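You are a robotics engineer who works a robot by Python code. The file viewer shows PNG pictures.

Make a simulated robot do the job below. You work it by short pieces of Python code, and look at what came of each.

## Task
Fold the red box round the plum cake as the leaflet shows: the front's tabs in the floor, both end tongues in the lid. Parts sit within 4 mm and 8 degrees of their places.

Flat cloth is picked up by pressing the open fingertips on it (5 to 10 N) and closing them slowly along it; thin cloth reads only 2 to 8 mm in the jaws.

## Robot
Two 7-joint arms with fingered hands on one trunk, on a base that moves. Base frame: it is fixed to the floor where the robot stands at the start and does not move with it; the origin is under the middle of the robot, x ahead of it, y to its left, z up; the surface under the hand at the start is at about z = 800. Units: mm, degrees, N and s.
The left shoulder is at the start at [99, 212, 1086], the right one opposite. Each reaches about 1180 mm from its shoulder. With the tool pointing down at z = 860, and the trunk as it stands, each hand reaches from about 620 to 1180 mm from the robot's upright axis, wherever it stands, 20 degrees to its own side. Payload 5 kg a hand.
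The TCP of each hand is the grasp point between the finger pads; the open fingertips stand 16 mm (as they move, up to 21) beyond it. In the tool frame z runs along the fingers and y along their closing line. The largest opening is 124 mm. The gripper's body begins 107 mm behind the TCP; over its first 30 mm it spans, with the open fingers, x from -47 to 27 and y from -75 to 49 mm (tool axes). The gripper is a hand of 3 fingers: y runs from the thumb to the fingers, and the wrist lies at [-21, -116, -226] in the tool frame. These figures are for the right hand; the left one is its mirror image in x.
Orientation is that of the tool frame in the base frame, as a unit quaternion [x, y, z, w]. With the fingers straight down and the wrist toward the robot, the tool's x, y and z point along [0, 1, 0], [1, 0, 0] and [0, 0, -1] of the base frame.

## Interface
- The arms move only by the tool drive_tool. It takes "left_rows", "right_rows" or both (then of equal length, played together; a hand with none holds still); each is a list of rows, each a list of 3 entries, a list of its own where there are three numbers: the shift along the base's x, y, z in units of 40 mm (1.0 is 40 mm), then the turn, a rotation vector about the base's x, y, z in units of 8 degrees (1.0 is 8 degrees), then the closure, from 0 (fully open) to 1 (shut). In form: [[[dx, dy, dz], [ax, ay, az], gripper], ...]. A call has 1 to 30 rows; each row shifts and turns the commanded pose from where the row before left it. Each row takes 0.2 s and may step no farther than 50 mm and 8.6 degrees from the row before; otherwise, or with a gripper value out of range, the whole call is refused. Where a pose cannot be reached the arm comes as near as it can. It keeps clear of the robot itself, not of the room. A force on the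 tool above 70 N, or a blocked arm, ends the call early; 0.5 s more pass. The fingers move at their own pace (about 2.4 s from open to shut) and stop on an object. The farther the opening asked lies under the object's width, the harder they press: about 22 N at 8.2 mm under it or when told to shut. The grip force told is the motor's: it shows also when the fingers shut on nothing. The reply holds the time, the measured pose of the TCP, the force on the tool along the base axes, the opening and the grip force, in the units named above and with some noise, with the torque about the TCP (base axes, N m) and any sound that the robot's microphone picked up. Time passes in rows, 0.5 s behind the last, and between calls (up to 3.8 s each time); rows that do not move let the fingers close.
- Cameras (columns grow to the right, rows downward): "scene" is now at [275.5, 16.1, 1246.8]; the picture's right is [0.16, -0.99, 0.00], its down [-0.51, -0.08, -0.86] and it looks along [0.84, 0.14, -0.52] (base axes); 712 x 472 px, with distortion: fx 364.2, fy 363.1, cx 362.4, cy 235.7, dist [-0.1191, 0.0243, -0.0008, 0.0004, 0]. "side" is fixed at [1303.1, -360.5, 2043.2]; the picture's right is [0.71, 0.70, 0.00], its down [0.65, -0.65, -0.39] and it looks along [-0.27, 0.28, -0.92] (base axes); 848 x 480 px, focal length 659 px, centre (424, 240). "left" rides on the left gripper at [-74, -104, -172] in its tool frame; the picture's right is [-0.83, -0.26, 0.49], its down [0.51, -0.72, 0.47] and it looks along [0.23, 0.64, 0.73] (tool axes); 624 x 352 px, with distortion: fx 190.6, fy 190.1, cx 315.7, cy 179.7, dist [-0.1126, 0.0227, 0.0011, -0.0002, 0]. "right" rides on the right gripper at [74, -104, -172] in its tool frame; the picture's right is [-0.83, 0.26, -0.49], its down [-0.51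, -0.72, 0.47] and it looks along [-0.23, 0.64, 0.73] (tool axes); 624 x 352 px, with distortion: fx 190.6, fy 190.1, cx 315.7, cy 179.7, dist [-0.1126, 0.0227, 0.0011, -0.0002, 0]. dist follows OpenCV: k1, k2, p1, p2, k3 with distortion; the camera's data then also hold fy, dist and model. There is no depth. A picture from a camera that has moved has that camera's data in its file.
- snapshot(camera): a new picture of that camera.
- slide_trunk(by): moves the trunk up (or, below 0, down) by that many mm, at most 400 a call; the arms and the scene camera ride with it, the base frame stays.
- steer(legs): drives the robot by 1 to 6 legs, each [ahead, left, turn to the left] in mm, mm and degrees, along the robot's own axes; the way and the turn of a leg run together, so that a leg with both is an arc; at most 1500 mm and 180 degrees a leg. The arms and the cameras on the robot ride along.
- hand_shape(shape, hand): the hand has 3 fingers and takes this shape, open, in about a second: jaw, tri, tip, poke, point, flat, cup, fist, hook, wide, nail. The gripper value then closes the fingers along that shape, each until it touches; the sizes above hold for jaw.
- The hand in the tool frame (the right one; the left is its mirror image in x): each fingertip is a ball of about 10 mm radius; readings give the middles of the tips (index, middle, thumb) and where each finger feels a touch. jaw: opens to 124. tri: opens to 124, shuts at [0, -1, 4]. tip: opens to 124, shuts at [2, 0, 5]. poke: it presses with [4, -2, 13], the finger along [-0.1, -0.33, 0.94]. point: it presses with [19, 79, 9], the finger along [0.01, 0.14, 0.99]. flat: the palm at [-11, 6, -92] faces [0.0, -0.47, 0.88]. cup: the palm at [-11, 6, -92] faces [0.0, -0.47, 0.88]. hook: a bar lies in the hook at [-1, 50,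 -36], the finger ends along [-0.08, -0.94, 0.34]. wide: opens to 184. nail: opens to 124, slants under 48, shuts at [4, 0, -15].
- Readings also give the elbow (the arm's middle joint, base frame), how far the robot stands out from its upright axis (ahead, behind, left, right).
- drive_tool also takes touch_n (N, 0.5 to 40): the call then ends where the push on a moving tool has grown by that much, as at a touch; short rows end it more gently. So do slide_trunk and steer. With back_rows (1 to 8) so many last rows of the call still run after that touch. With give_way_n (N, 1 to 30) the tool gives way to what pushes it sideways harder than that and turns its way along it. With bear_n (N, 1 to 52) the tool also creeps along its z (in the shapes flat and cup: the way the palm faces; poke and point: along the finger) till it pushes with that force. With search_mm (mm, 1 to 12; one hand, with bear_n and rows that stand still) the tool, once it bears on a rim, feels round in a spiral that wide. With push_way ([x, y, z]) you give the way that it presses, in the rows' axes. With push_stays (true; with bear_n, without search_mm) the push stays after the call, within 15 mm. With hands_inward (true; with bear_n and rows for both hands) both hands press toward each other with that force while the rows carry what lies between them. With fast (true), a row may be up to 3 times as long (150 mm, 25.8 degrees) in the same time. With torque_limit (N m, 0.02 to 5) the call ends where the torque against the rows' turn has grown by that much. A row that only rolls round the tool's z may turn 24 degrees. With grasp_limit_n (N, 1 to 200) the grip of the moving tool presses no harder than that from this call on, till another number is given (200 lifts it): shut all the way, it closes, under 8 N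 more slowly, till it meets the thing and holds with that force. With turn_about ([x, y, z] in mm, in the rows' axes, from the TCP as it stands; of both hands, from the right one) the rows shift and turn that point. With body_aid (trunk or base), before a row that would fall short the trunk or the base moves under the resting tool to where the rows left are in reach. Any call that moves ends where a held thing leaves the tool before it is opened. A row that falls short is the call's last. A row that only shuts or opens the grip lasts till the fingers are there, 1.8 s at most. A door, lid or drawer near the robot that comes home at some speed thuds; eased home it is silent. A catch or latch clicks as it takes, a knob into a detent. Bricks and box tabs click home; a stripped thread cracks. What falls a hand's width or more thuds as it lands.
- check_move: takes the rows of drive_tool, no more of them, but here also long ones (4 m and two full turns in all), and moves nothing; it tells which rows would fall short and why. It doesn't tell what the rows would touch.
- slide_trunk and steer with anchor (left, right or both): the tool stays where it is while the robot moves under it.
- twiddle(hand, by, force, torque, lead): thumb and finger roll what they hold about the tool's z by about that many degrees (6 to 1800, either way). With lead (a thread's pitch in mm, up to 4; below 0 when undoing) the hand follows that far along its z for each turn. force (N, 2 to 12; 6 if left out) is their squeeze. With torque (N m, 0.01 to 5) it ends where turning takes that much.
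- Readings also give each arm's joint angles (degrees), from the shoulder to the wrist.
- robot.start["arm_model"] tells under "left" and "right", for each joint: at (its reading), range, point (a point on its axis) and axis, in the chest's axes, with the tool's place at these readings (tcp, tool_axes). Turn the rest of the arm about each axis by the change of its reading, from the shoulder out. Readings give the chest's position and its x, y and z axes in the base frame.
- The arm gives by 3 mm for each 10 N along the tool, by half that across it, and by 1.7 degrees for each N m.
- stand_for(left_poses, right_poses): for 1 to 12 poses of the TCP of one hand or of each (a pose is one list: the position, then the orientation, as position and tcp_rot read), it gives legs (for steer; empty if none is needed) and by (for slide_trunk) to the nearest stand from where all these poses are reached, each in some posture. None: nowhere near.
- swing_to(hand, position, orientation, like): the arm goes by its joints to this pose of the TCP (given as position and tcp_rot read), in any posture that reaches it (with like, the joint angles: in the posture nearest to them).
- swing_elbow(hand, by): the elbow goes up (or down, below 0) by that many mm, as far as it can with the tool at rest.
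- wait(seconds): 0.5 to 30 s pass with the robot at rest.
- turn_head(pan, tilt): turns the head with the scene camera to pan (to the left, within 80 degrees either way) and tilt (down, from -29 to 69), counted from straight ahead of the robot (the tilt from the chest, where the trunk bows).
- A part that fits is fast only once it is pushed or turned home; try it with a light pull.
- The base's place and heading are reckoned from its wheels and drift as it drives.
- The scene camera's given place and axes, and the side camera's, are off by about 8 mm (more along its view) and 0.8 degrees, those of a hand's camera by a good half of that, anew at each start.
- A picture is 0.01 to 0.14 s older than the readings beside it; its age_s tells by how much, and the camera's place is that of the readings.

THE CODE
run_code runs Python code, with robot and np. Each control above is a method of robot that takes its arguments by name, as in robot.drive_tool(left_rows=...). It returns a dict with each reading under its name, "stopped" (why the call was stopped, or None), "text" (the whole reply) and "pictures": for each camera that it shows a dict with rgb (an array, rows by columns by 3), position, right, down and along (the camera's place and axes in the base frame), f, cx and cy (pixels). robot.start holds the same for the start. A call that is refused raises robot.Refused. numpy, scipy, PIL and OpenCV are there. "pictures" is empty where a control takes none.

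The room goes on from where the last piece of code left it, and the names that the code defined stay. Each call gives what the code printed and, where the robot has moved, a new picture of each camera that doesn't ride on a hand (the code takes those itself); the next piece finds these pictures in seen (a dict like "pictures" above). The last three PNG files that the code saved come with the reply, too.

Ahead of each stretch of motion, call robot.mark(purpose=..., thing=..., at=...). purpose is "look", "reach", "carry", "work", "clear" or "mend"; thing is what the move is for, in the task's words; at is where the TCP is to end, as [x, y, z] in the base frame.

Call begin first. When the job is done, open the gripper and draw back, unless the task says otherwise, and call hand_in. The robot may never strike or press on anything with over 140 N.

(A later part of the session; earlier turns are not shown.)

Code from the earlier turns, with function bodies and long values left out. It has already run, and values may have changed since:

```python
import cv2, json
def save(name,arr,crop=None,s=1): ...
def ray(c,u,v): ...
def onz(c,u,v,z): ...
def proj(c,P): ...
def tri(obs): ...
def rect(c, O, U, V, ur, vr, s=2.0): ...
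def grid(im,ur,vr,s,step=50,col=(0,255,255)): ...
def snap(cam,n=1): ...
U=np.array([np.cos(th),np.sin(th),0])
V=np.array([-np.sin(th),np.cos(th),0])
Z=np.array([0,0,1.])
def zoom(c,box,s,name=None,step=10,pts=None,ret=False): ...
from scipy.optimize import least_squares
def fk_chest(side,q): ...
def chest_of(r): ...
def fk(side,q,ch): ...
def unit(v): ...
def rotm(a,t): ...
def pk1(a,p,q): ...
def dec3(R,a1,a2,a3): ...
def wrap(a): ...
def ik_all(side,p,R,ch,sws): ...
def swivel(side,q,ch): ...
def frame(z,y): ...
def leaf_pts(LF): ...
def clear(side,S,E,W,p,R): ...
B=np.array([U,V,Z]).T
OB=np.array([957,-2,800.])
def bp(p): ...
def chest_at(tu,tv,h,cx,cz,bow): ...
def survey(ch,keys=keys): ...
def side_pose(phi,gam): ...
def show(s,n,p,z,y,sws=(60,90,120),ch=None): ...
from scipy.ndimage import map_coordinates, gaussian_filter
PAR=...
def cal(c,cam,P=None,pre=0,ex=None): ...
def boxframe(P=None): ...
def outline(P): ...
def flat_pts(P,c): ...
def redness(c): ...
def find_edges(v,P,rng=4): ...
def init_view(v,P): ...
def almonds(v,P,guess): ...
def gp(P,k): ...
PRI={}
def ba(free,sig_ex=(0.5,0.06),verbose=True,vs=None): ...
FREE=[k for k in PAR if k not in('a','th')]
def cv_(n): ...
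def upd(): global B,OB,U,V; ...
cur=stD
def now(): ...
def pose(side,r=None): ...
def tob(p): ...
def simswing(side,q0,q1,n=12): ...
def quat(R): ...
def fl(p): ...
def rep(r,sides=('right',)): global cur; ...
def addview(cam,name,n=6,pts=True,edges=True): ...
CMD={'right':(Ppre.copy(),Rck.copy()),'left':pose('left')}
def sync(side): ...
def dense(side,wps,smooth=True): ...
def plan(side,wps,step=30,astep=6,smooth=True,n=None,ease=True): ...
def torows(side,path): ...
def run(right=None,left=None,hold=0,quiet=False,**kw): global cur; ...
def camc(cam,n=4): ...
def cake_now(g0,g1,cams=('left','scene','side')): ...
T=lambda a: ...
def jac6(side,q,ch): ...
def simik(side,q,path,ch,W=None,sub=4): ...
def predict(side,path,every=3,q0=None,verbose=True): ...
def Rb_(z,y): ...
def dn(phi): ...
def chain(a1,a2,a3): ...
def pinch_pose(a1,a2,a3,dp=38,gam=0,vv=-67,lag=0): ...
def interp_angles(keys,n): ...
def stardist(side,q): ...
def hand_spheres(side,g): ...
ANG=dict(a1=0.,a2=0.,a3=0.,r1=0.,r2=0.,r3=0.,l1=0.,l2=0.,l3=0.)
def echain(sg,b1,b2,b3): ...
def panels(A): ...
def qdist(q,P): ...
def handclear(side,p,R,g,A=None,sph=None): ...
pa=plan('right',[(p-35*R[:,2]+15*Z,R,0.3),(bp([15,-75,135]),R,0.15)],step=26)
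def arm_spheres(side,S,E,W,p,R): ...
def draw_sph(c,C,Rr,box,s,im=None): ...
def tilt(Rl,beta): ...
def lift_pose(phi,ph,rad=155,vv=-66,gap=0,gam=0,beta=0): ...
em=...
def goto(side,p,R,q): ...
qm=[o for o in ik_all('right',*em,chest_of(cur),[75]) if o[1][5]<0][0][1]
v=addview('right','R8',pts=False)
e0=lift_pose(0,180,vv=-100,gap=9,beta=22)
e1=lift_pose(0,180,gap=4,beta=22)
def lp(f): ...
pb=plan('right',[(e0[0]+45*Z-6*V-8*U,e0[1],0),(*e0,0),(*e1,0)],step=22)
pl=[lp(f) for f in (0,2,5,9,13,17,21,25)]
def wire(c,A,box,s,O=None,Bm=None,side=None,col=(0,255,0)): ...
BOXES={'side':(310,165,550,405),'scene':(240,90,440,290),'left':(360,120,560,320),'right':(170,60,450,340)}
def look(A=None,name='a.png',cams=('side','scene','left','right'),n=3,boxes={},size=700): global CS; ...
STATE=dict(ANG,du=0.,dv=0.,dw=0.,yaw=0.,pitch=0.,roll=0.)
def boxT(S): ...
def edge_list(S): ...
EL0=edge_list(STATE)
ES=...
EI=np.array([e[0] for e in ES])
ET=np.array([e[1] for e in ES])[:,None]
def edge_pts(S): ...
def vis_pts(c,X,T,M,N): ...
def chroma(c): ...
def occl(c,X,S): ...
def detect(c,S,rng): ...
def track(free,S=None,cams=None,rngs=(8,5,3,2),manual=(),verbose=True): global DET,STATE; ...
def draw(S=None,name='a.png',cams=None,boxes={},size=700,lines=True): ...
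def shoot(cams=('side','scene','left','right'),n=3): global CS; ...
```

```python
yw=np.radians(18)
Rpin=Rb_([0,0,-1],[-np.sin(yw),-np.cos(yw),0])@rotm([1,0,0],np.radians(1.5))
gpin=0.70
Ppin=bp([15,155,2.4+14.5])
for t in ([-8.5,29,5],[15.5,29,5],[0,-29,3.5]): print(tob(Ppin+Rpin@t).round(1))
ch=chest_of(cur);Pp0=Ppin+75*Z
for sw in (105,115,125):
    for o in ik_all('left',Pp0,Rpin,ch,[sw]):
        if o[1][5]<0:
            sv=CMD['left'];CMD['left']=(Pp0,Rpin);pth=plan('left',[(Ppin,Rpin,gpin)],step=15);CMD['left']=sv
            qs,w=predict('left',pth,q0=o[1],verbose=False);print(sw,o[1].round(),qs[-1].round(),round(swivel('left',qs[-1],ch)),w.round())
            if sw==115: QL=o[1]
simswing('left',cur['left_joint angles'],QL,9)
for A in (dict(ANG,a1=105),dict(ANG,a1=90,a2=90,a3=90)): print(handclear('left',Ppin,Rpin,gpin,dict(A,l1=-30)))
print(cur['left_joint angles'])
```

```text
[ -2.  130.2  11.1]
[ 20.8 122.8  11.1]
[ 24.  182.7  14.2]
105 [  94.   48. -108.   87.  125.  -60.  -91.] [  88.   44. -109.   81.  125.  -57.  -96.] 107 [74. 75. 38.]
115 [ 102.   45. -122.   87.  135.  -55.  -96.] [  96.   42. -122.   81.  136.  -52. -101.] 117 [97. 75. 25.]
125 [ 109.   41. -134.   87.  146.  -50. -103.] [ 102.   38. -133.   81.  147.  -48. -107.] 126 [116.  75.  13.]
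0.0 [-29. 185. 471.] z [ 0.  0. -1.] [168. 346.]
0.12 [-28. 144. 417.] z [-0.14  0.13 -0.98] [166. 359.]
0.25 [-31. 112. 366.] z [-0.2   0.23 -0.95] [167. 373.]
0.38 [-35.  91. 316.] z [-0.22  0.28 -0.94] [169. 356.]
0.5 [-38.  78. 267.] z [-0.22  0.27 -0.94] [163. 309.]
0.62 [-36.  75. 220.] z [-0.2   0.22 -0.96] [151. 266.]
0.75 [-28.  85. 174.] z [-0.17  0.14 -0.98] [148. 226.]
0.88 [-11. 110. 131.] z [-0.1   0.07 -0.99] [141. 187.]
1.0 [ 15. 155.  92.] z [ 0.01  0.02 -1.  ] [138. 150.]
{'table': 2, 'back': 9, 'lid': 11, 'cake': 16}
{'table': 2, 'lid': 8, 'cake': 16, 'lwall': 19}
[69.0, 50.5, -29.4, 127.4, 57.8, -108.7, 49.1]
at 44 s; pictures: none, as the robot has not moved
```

```python
Rpin=Rb_([0,0,-1],[-np.sin(yw),-np.cos(yw),0])@rotm([1,0,0],np.radians(-1.5))
gpin=0.8
Ppin=bp([11,159,2.4+14.5]);Pp0=Ppin+85*Z
for t in ([-8.5,22.7,5],[15.5,22.7,5],[0,-22.7,3.8]): print(tob(Ppin+Rpin@t).round(1))
for A in (dict(ANG,a1=105),dict(ANG,a1=90,a2=90,a3=90)): print(handclear('left',Ppin,Rpin,gpin,dict(A,l1=-30)))
QL=[o[1] for o in ik_all('left',Pp0,Rpin,ch,[113]) if o[1][5]<0][0]
robot.mark(purpose="reach",thing="red box",at=fl(Ppin))
goto('left',Pp0,Rpin,QL)
pth=plan('left',[(Ppin+14*Z,Rpin,gpin)],n=9)
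r=run(left=pth)
```

```text
[ -4.1 139.9  12.5]
[ 18.7 132.5  12.5]
[ 18.  180.5  12.5]
{'table': 3, 'back': 18, 'lid': 19, 'lwall': 25}
{'table': 3, 'lid': 15, 'lwall': 25, 'cake': 25}
t 48.0 stopped: None {'right_touch': [None, [-21.3, 64.5, 2.8], None]}
  left [ 11.5 158.8 101.6] z [-0.01 -0.03 -1.  ] y [-0.3  -0.95  0.03] F [-0.  -0.1  0.9] open 124.1 0.0
    q [  96   48 -112   86  132  -60  -95] sw 108 clear [123. 161.] tips [[-9.2, 70.5, 3.8], [15.6, 72.4, 5.2], [-0.3, -72.0, 2.6]]
t 50.5 stopped: None {'right_touch': [None, [-20.5, 64.9, 2.0], None]}
  left [ 10.6 158.7  31.2] z [-0.01 -0.03 -1.  ] y [-0.31 -0.95  0.03] F [-0.7 -0.1  0.4] open 27.7 0.9
    q [  90   45 -112   81  132  -58 -100] sw 109 clear [85. 91.] tips [[-8.1, 21.9, 5.5], [15.3, 24.2, 4.8], [0.7, -25.2, 3.6]]
    err left [-0.4 -0.3  0.3] [-0.   0.3  0.2]
at 51 s; pictures: scene, side
```

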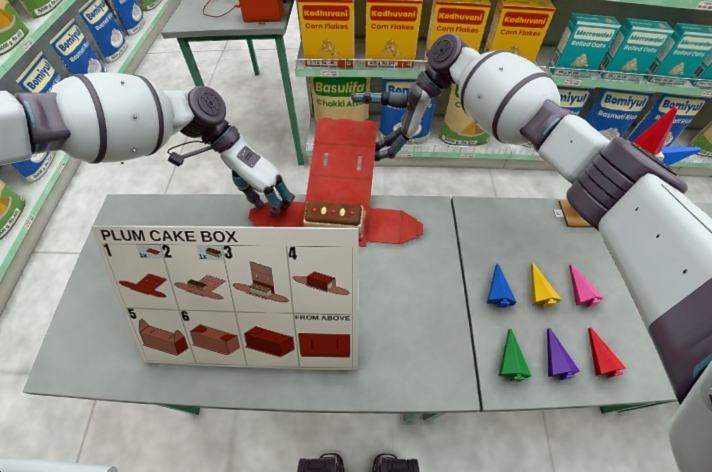

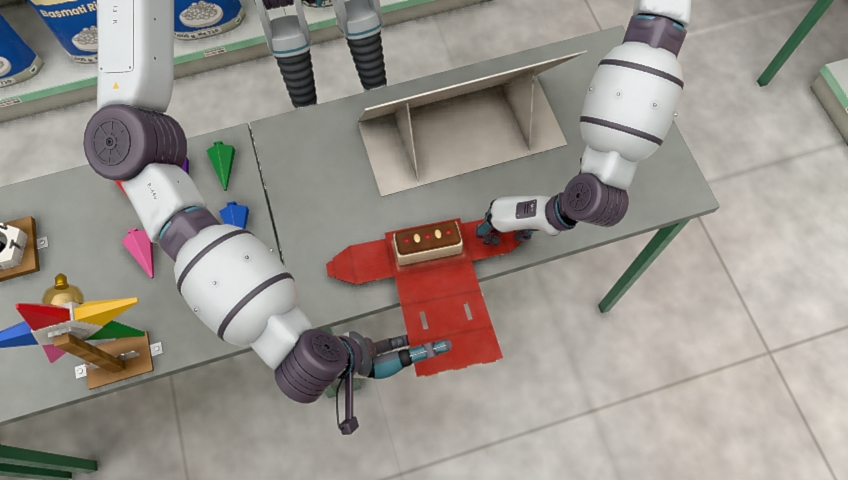

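```python
shoot();BOXES['left']=(170,40,470,340)
track(['du','dv','yaw','pitch','roll','a1','a2','a3','r1','l1']);draw()
save('b.png',CS['left']['rgb'],None,2)
```

```text
{'side': 209, 'scene': 183, 'left': 99, 'right': 65} med 0.48 du 0.1±0.1, dv 0.0±0.1, yaw -0.3±0.0, pitch 6.7±0.2, roll 0.3±0.1, a1 11.4±0.6, a2 1.9±0.7, a3 0.8±0.6, r1 1.1±0.3, l1 1.1±0.4
at 55 s; pictures: a.png, b.png
```

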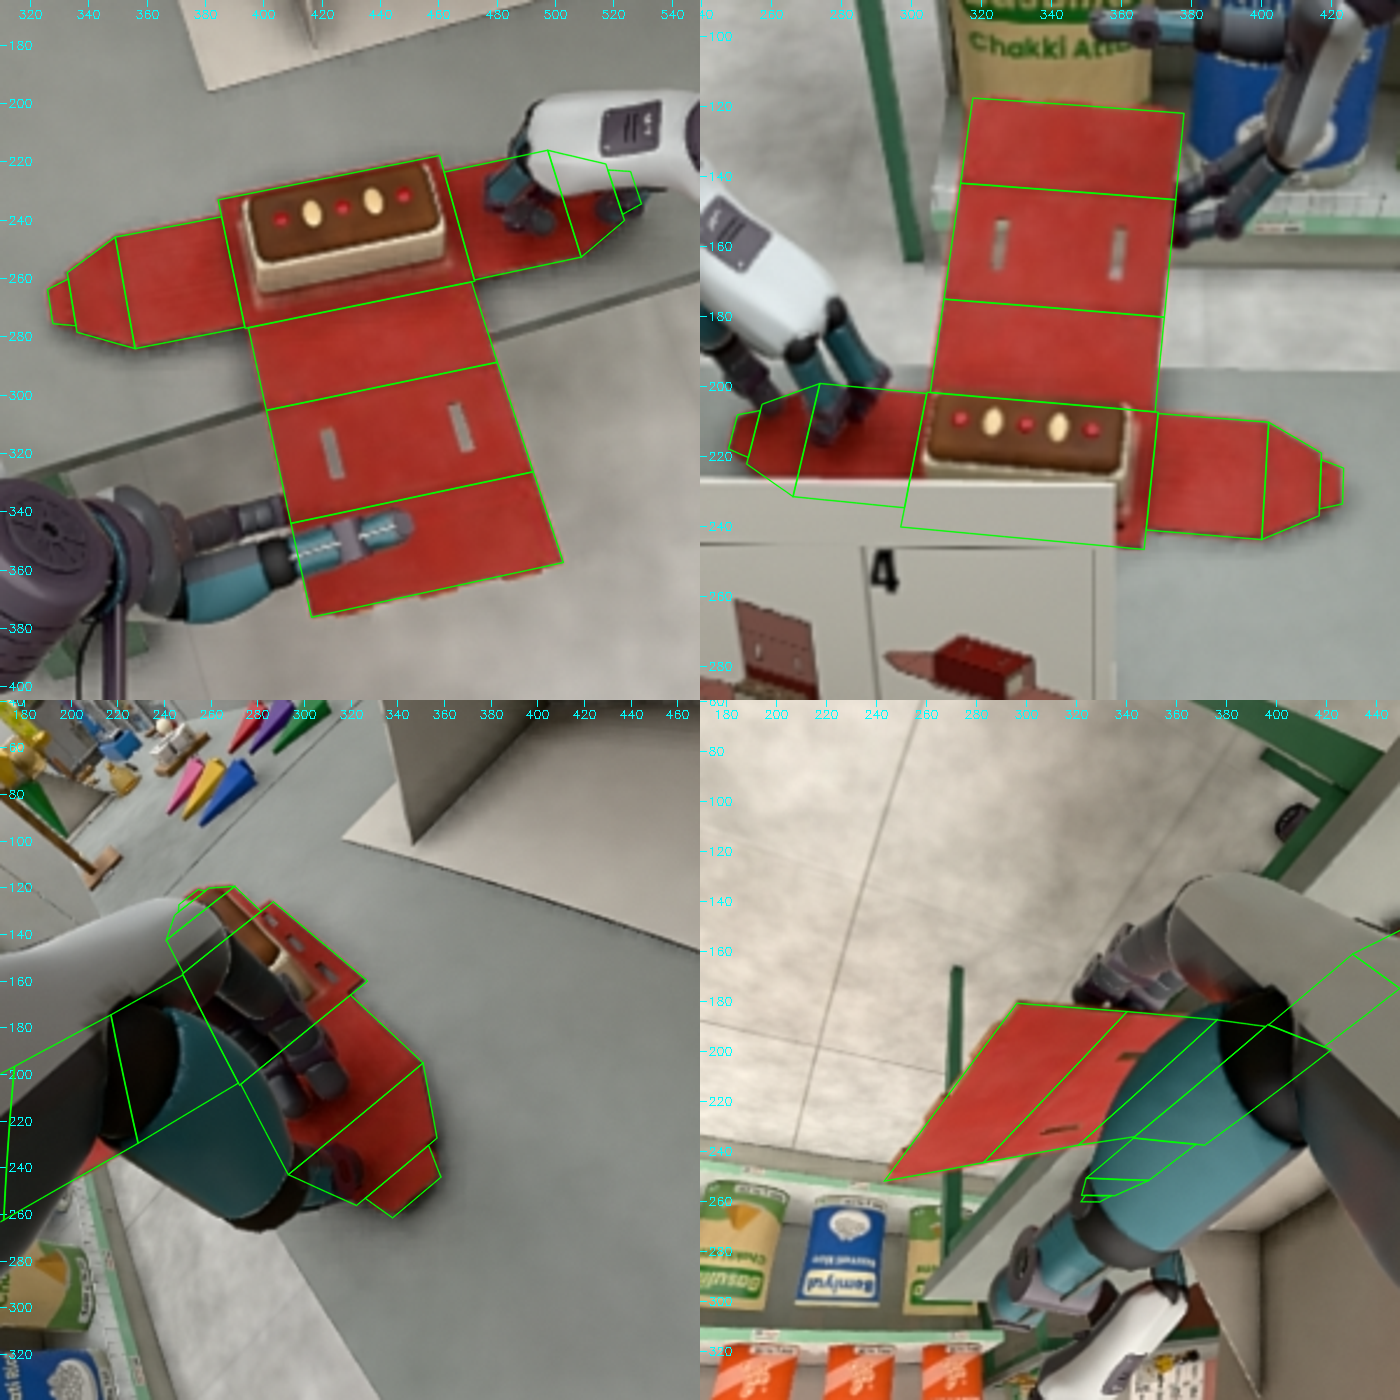

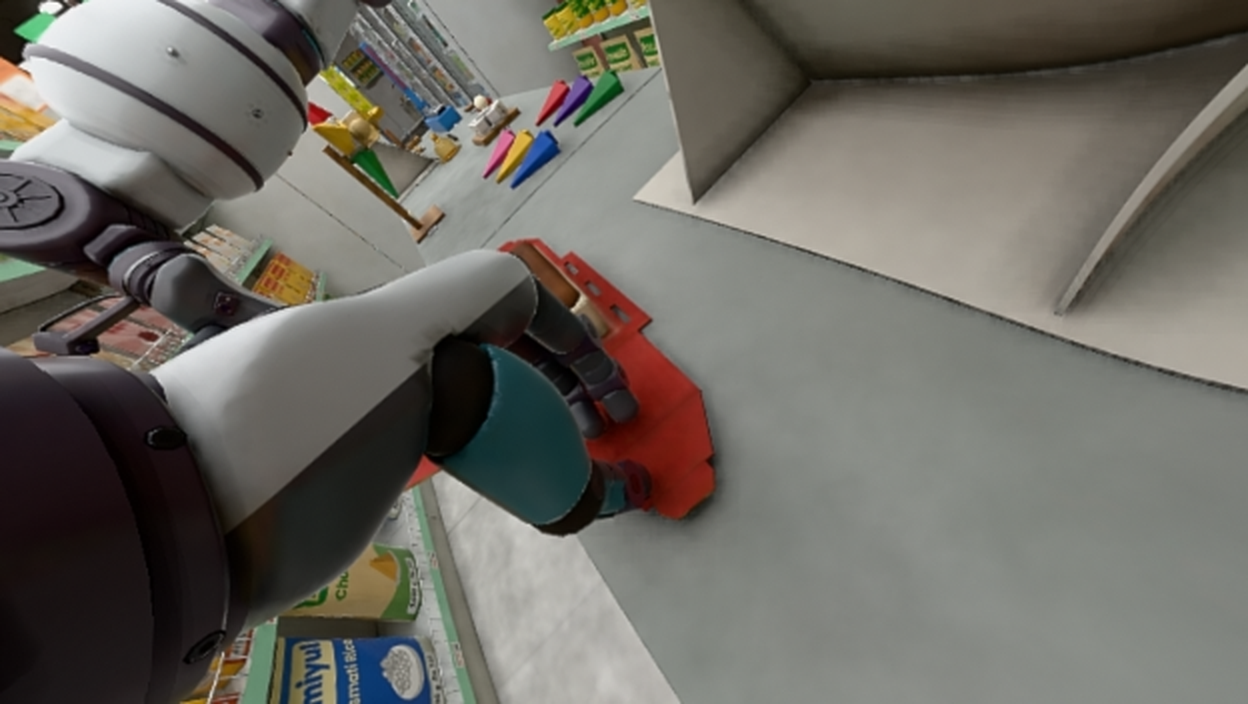

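```python
robot.mark(purpose="work",thing="red box",at=fl(Ppin))
r=run(left=plan('left',[(Ppin+1.0*Z,Rpin,gpin)],n=4),quiet=True)
r=run(left=[],hold=4,bear_n=10,push_stays=True)
print(r['text'])
STATE.update(pitch=0,a1=20,a2=4)
shoot();track(['du','dv','yaw','pitch','roll','a1','a2','a3','r1','l1']);draw()
```

```text
t 57.4 stopped: None {'left_mean force': [-0.21, 1.31, 9.92], 'left_touch': [None, None, [-4.7, -26.4, 16.1]], 'right_mean force': [0.2, -0.09, -0.97], 'right_touch': [None, [-22.0, 65.3, 3.9], None]}
  left [ 11.  158.4  21.1] z [-0.01 -0.02 -1.  ] y [-0.3  -0.95  0.02] F [-0.9  0.6 10.3] open 24.7 0.0
    q [  90   45 -112   80  132  -57 -100] sw 110 clear [80. 80.] tips [[-8.1, 21.9, 5.5], [15.5, 21.6, 5.2], [-0.1, -22.9, 4.4]]
    err left [0. 0. 0.] [0. 0. 0.]
time: 57.4
left_position: [1052.2, 141.0, 819.8]
left_tcp_rot: [0.908, -0.418, -0.005, 0.007]
left_contact_force: [-0.4, 1.0, 10.3]
left_mean force: [-0.21, 1.31, 9.92]
left_still pressing with: 10
left_wrist_torque: [0.28, -0.15, 0.05]
left_opening: 24.7
left_gripper_force: 0.0
left_shape: jaw
left_fingertips: [[-8.1, 21.9, 5.5], [15.5, 21.6, 5.2], [-0.1, -22.9, 4.4]]
left_touch: [-, -, [-4.7, -26.4, 16.1]]
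left_joint angles: [89.5, 44.6, -112.0, 80.0, 131.5, -57.1, -99.7]
left_elbow: [965.1, 527.7, 1273.2]
right_position: [1118.7, -143.9, 913.0]
right_tcp_rot: [0.739, -0.3, 0.046, -0.602]
right_contact_force: [-0.3, 0.5, -0.1]
right_mean force: [0.2, -0.09, -0.97]
right_wrist_torque: [0.01, -0.06, -0.02]
right_opening: 115.6
right_gripper_force: 0.0
right_shape: jaw
right_fingertips: [[7.6, 70.8, 3.1], [-16.0, 71.5, 4.9], [0.3, -72.7, 2.2]]
right_touch: [-, [-22.0, 65.3, 3.9], -]
right_joint angles: [71.5, 22.4, -64.3, 54.0, 100.2, -78.8, 121.3]
right_elbow: [611.8, -288.0, 1147.5]
left joints allow a turn about the tool's z of: [110.0, -60.0]
trunk travel left (down, up): [-544.0, 20.0]
robot x, y, heading: [399.5, 225.3, -26.4]
stands out: [936.0, 260.0, 615.0, 457.0]
chest position: [396.8, 226.9, 1365.1]
chest axes: [[0.8767, -0.4388, -0.1968], [0.4476, 0.8942, 0.0002], [0.1759, -0.0883, 0.9804]]
head pan, tilt: [0.1, 57.9]
{'side': 206, 'scene': 184, 'left': 104, 'right': 72} med 0.34 du 0.1±0.1, dv -0.0±0.1, yaw -0.3±0.0, pitch -0.3±0.2, roll 0.2±0.1, a1 21.6±0.6, a2 4.9±0.7, a3 0.7±0.5, r1 0.6±0.3, l1 1.6±0.3
at 60 s; pictures: scene, side, a.png
```

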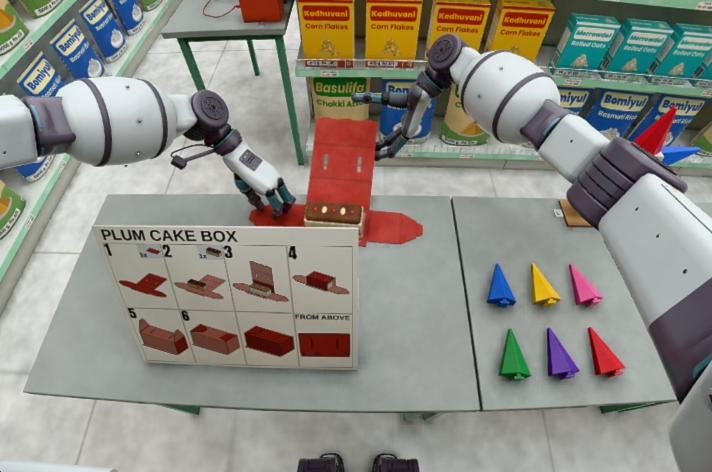

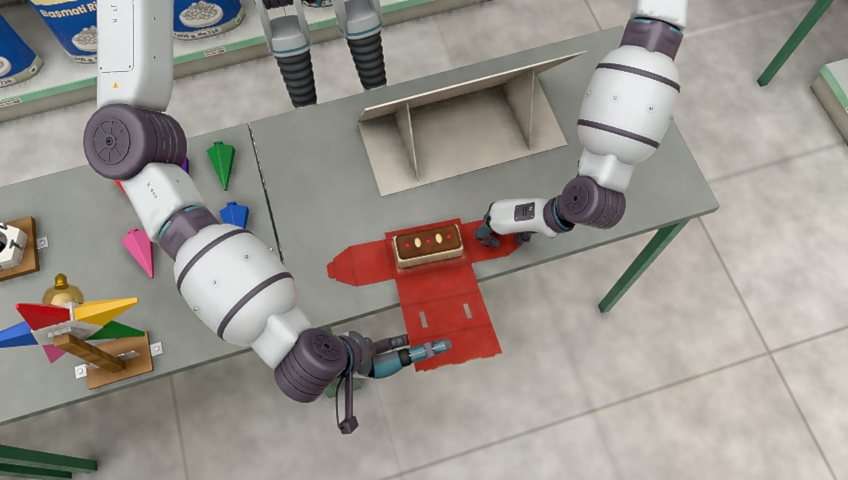

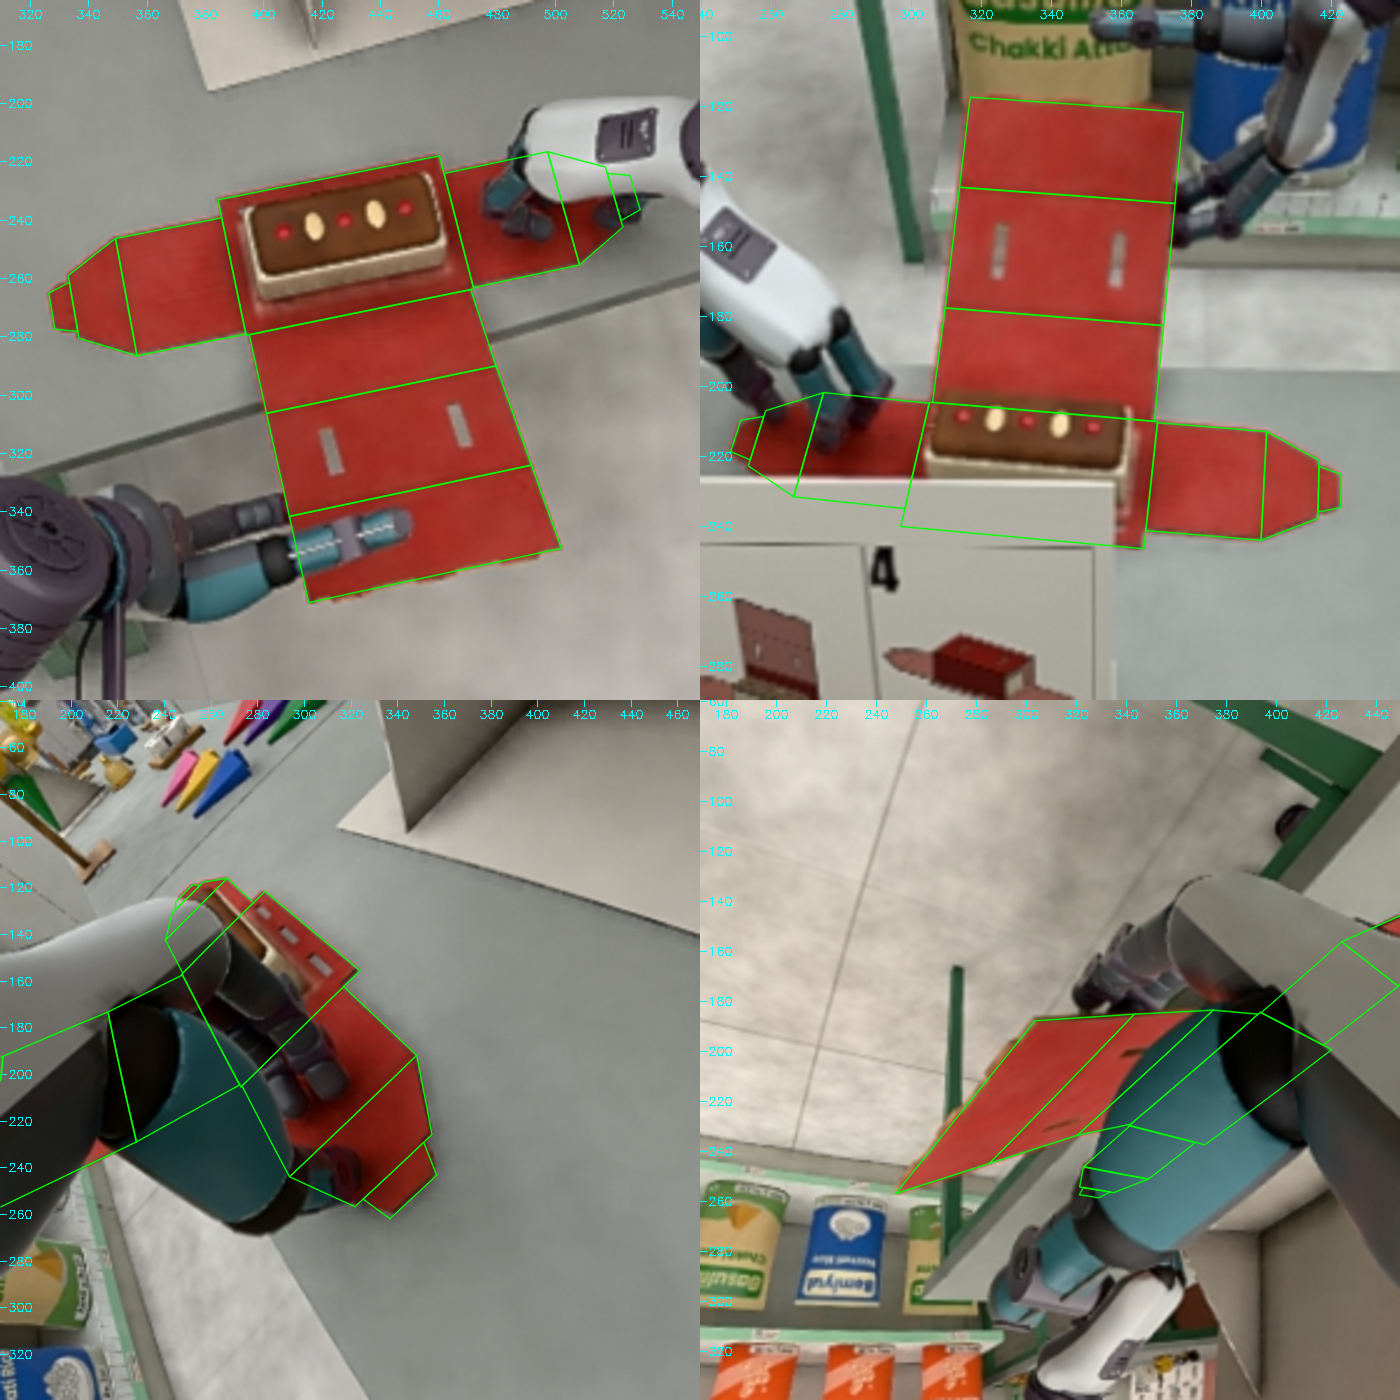

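```python
p,R=CMD['left'];piv=p+R@[-3,-30,17]
pth=[]
for a in (1.7,3.4,5.0):
    Rn=R@rotm([1,0,0],np.radians(a));pth.append((piv-Rn@[-3,-30,17],Rn,gpin))
print((B.T@pth[-1][1][:,1]).round(2),tob(pth[-1][0]).round(1))
r=run(left=pth,hold=3,bear_n=11,push_stays=True)
print(r['left_wrist_torque'])
```

```text
[-0.3  -0.95 -0.07] [ 10.6 157.1  18.4]
t 63.3 stopped: None {'left_mean force': [-0.9, 0.35, 12.25], 'left_touch': [[-13.4, 20.6, 15.8], None, None], 'right_mean force': [-0.05, -0.37, -0.91], 'right_touch': [None, [-22.3, 64.9, 2.7], None]}
  left [  9.8 157.5  21.1] z [ 0.02  0.05 -1.  ] y [-0.31 -0.95 -0.05] F [-0.6  0.1 12.4] open 23.7 0.0
    q [  91   44 -114   83  127  -55  -95] sw 110 clear [85. 78.] tips [[-8.0, 19.7, 4.9], [15.5, 21.6, 5.2], [-0.1, -24.3, 4.5]]
    err left [0. 0. 0.] [0. 0. 0.]
[-0.01, 0.32, 0.01]
at 63 s; pictures: scene, side
```

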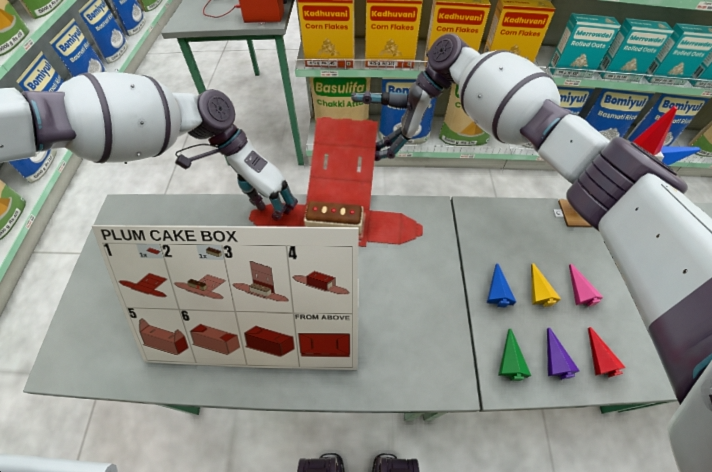

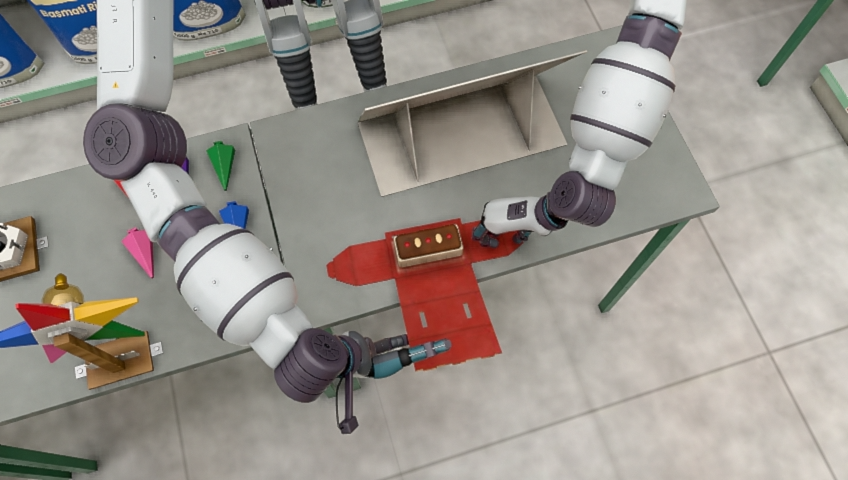

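```python
PRI['tz']=(802.9,0.35);ba(FREE,verbose=False);print(PAR['bx'],PAR['by'],PAR['tz']);upd()
robot.mark(purpose="work",thing="red box",at=fl(lp(105)[0]))
pl=[lp(f) for f in (28,32,37,42,47,52,57,62,66,70)]
predict('right',pl,5)
r=run(right=pl,hold=3)
STATE.update(a1=66,a2=6)
shoot();track(['du','dv','yaw','pitch','roll','a1','a2','a3','r1']);draw()
```

```text
958.6014270129218 11.167485889590562 802.6444985945757
0 [218. -50. 119.] [ 72  22 -64  53 101 -81 122] sw 66 [101. 130.]  
5 [203. -57. 165.] [ 73  21 -61  47 111 -92 129] sw 63 [102. 149.]  
9 [174. -61. 185.] [ 71  23 -58  51 118 -96 139] sw 61 [ 86. 153.]  
rows 10 worst leaf,table,joint [ 86. 130.  19.]
t 66.8 stopped: None {'left_mean force': [1.71, 2.46, 11.8], 'left_touch': [[-14.3, 22.3, 16.2], None, None], 'right_mean force': [0.28, -0.46, -0.43], 'right_touch': [None, [-23.8, 82.9, -7.6], None]}
  right [173.6 -61.6 185.8] z [-0.1   0.99 -0.09] y [-0.74 -0.13 -0.67] F [ 1.8 -1.1 -0.2] open 115.8 0.0
    q [ 71  23 -59  51 119 -96 139] sw 62 clear [ 87. 154.] tips [[7.6, 70.8, 3.1], [-16.0, 71.5, 4.9], [0.3, -72.7, 2.2]]
    err right [-0.4 -0.3  0.9] [-0.2 -0.1  0. ]
{'side': 112, 'scene': 182, 'left': 133, 'right': 120} med 0.42 du -1.1±0.1, dv 0.0±0.2, yaw -0.6±0.0, pitch -0.5±0.1, roll -0.1±0.1, a1 69.2±0.6, a2 4.8±1.1, a3 -2.5±1.1, r1 0.3±0.2
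at 69 s; pictures: scene, side, a.png
```

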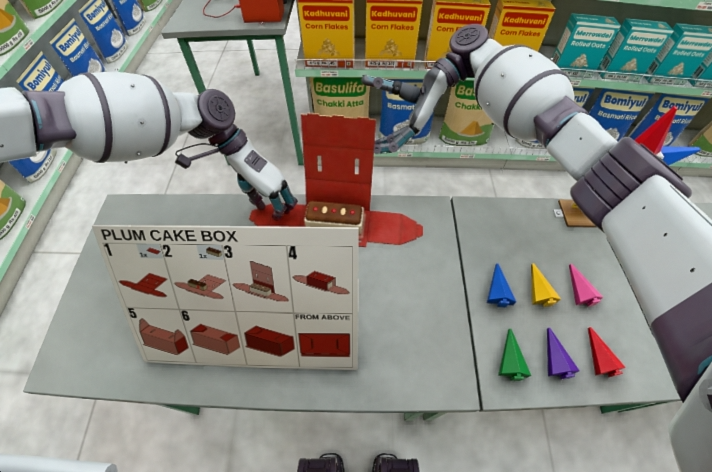

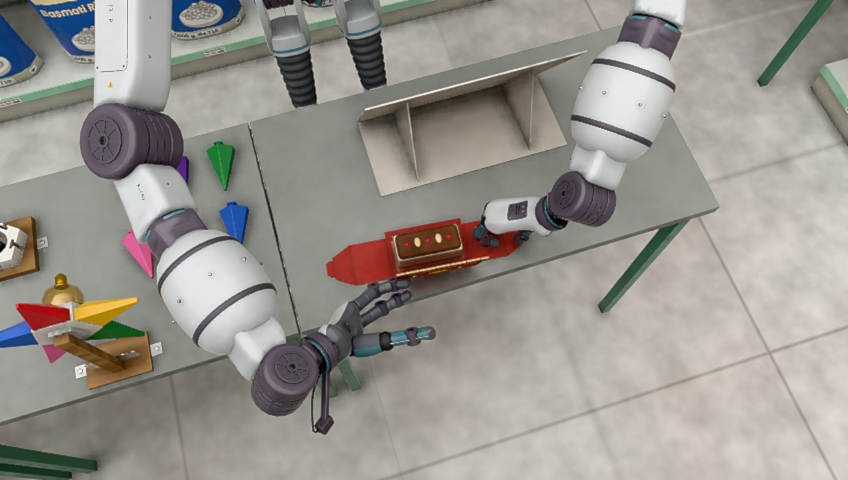

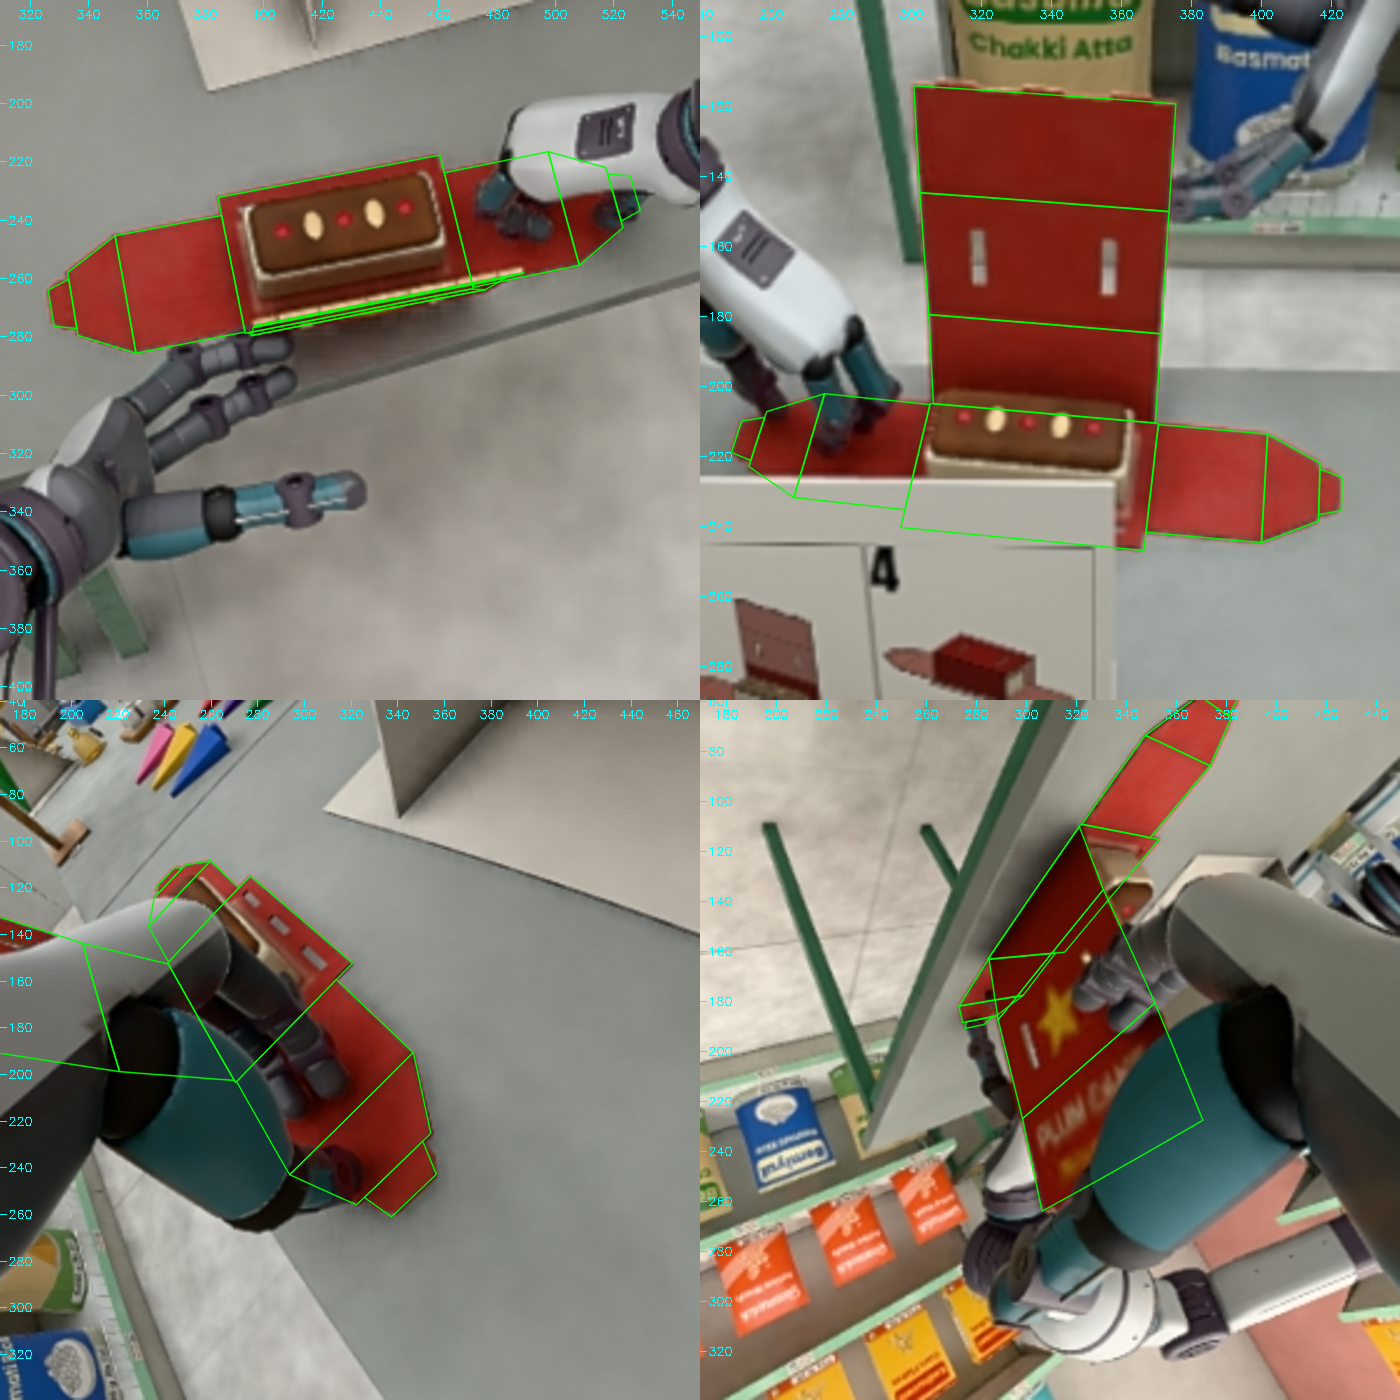

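```python
pl=[lp(f) for f in (73,78,83,88,93,97,100,102)]
pe=pl[-1]
back=[(*lift_pose(f,110,vv=vv),0.) for f,vv in((98,-66),(92,-67),(86,-74),(86,-90),(88,-103))]
predict('right',pl+back,4)
r=run(right=pl+[pe]+back)
STATE.update(a1=92,a2=0,a3=0)
shoot();track(['du','dv','yaw','pitch','roll','a1','a2','a3','r1']);draw()
```

```text
0 [168. -62. 187.] [ 71  23 -58  52 120 -96 141] sw 62 [ 82. 153.]  
4 [119. -67. 186.] [ 64  27 -56  60 128 -95 153] sw 61 [ 54. 149.]  
8 [105. -70. 178.] [ 62  28 -55  62 132 -94 157] sw 61 [ 47. 143.]  
12 [ 134. -107.  177.] [  64   27  -55   54  132 -100  154] sw 62 [ 27. 142.]  
rows 13 worst leaf,table,joint [ 27. 141.  14.]
t 74.8 stopped: None {'left_touch': [[-12.9, 23.5, 15.9], None, None]}
  right [ 135.6 -107.2  177.5] z [-0.  1. -0.] y [-0.94 -0.   -0.34] F [ 0.6 -0.1  0. ] open 115.8 0.2
    q [  64   27  -55   54  132 -100  154] sw 61 clear [ 28. 143.] tips [[7.6, 70.8, 3.1], [-16.0, 71.5, 4.9], [0.3, -72.7, 2.2]]
    err right [1.1 0.2 0.3] [-0.   0.2  0.1]
{'side': 121, 'scene': 138, 'left': 115, 'right': 64} med 0.29 du -1.2±0.1, dv -0.1±0.1, yaw -0.8±0.0, pitch -0.3±0.1, roll -0.3±0.1, a1 37.4±1.8, a2 71.5±5.7, a3 41.7±32.9, r1 -0.6±0.2
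at 77 s; pictures: scene, side, a.png
```

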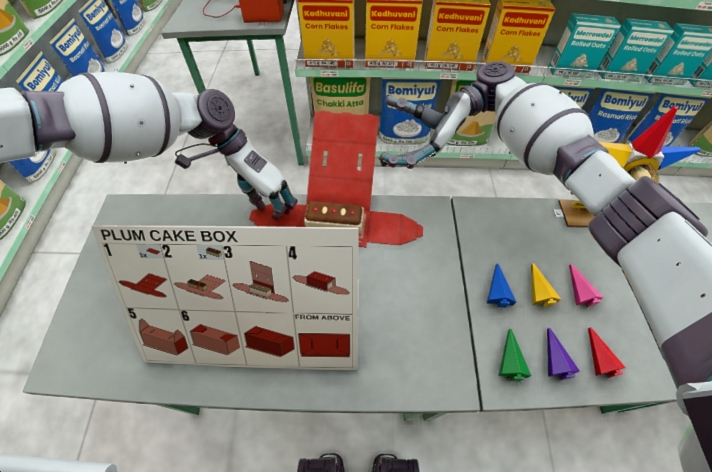

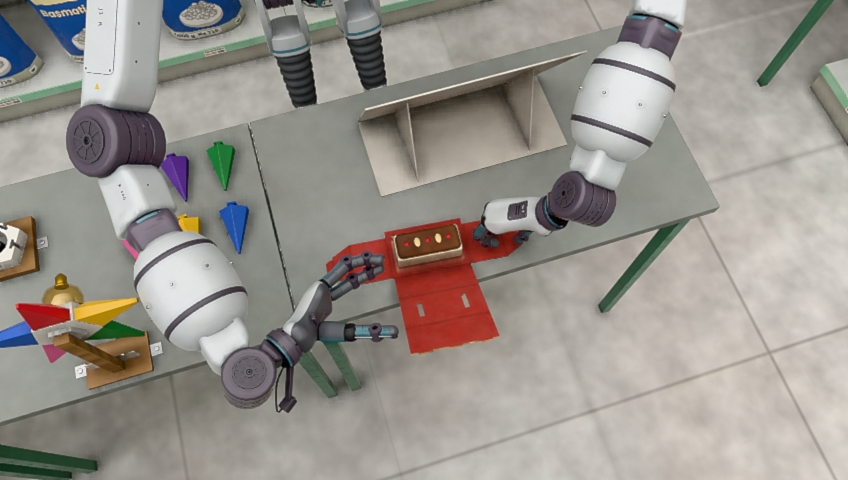

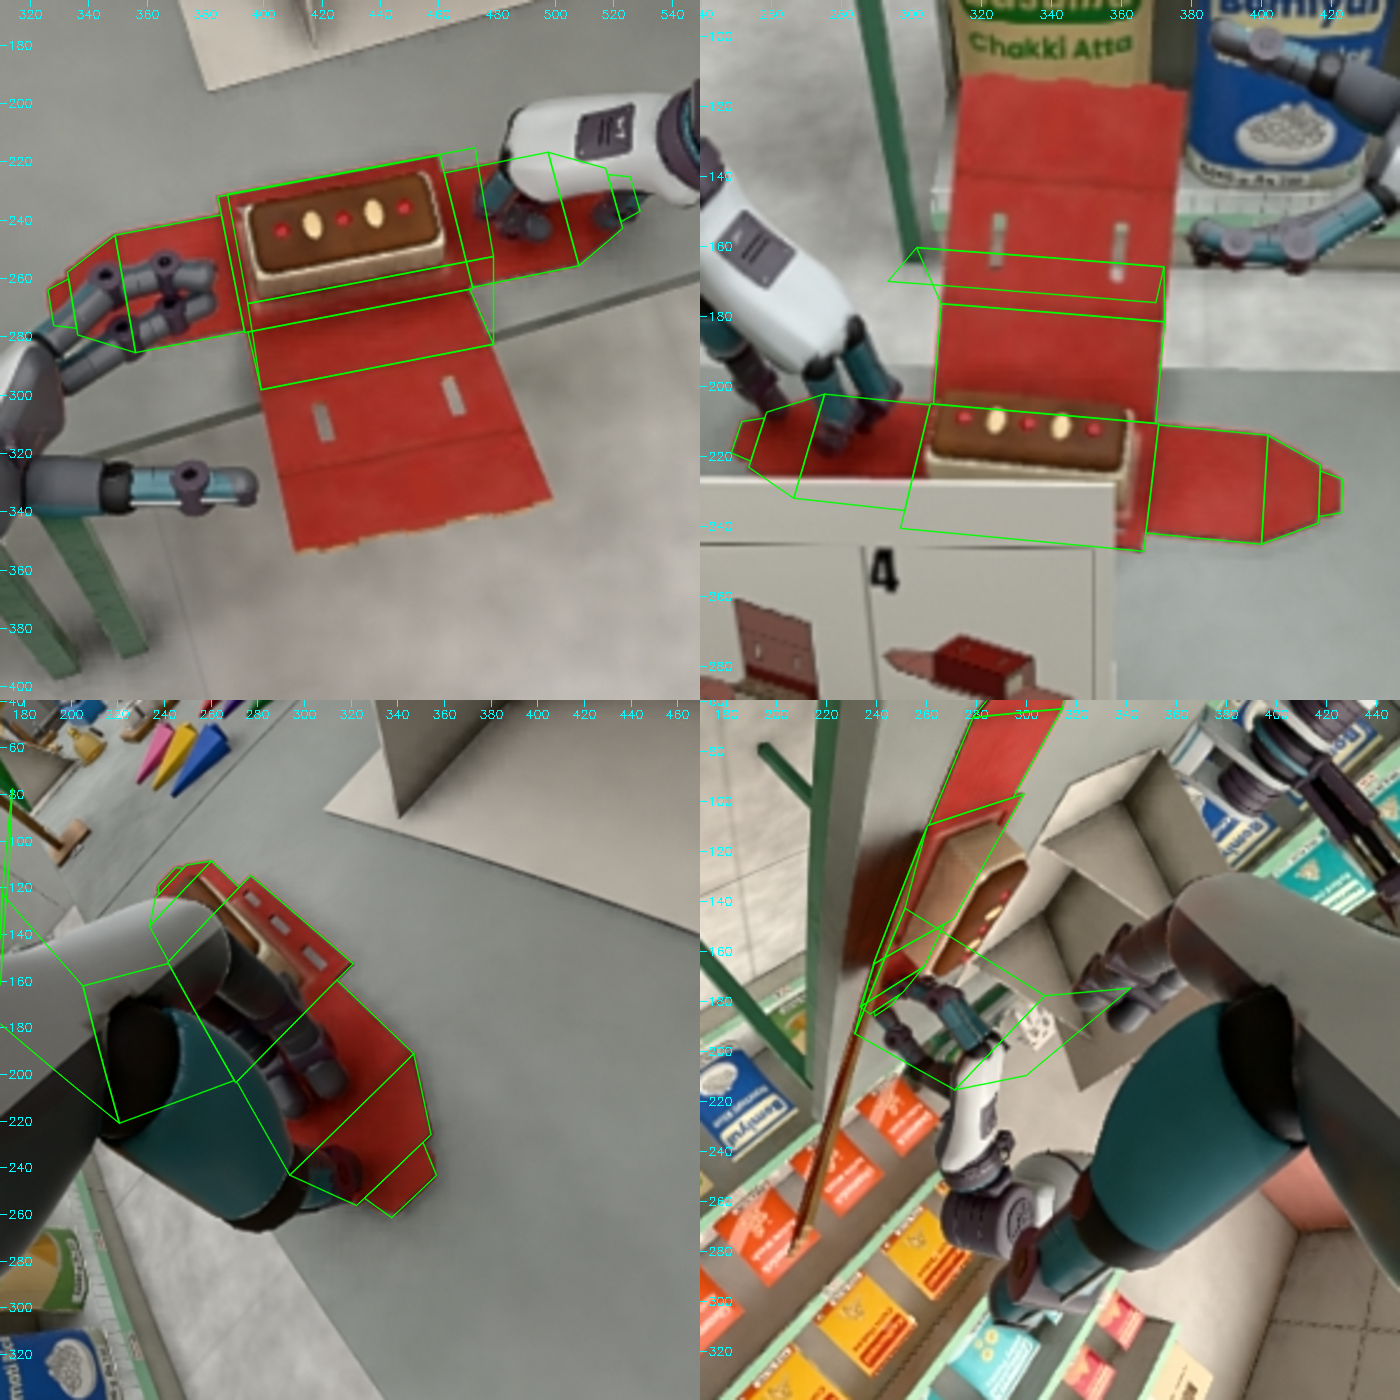

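```python
STATE.update(a1=37,a2=0,a3=0)
track(['du','dv','yaw','pitch','roll','a1','a2','a3','r1']);draw()
def cake_rel(cams=('side','scene')):
    O,Bm=boxT(STATE);obs={'a0':[],'a1':[]}
    for cam in cams:
        c=CS[cam];raw=dict(c);
        f=c['rgb'].astype(float);yy,xx=np.mgrid[:f.shape[0],:f.shape[1]]
        for k,g in(('a0',[-1.4,21,52.6]),('a1',[-1.4,-21,52.6])):
            X=O+Bm@g;x=proj(c,X);rad=max(3.,np.linalg.norm(proj(c,X+c['right']*12)-x))
            for it in range(4):
                m=(xx-x[0])**2+(yy-x[1])**2<rad**2;gg=f[...,1];w=np.clip(gg-(gg[m].max()+np.percentile(gg[m],20))/2,0,None)*m;x=np.array([(w*xx).sum(),(w*yy).sum()])/w.sum()
            obs[k].append((c,*x))
    a=Bm.T@(tri(obs['a0'])[0]-O);b=Bm.T@(tri(obs['a1'])[0]-O);d=a-b;print('cake in box',((a+b)/2).round(1),'yaw %.1f'%np.degrees(np.arctan2(-d[0],d[1])))
cake_rel()
```

```text
{'side': 189, 'scene': 184, 'left': 115, 'right': 74} med 0.33 du -1.2±0.1, dv -0.4±0.2, yaw -0.8±0.0, pitch -0.3±0.1, roll -0.0±0.1, a1 35.2±1.2, a2 -2.8±2.2, a3 15.0±2.0, r1 -0.1±0.2
cake in box [-2.  -0.4 52.7] yaw -0.0
at 77 s; pictures: a.png
```

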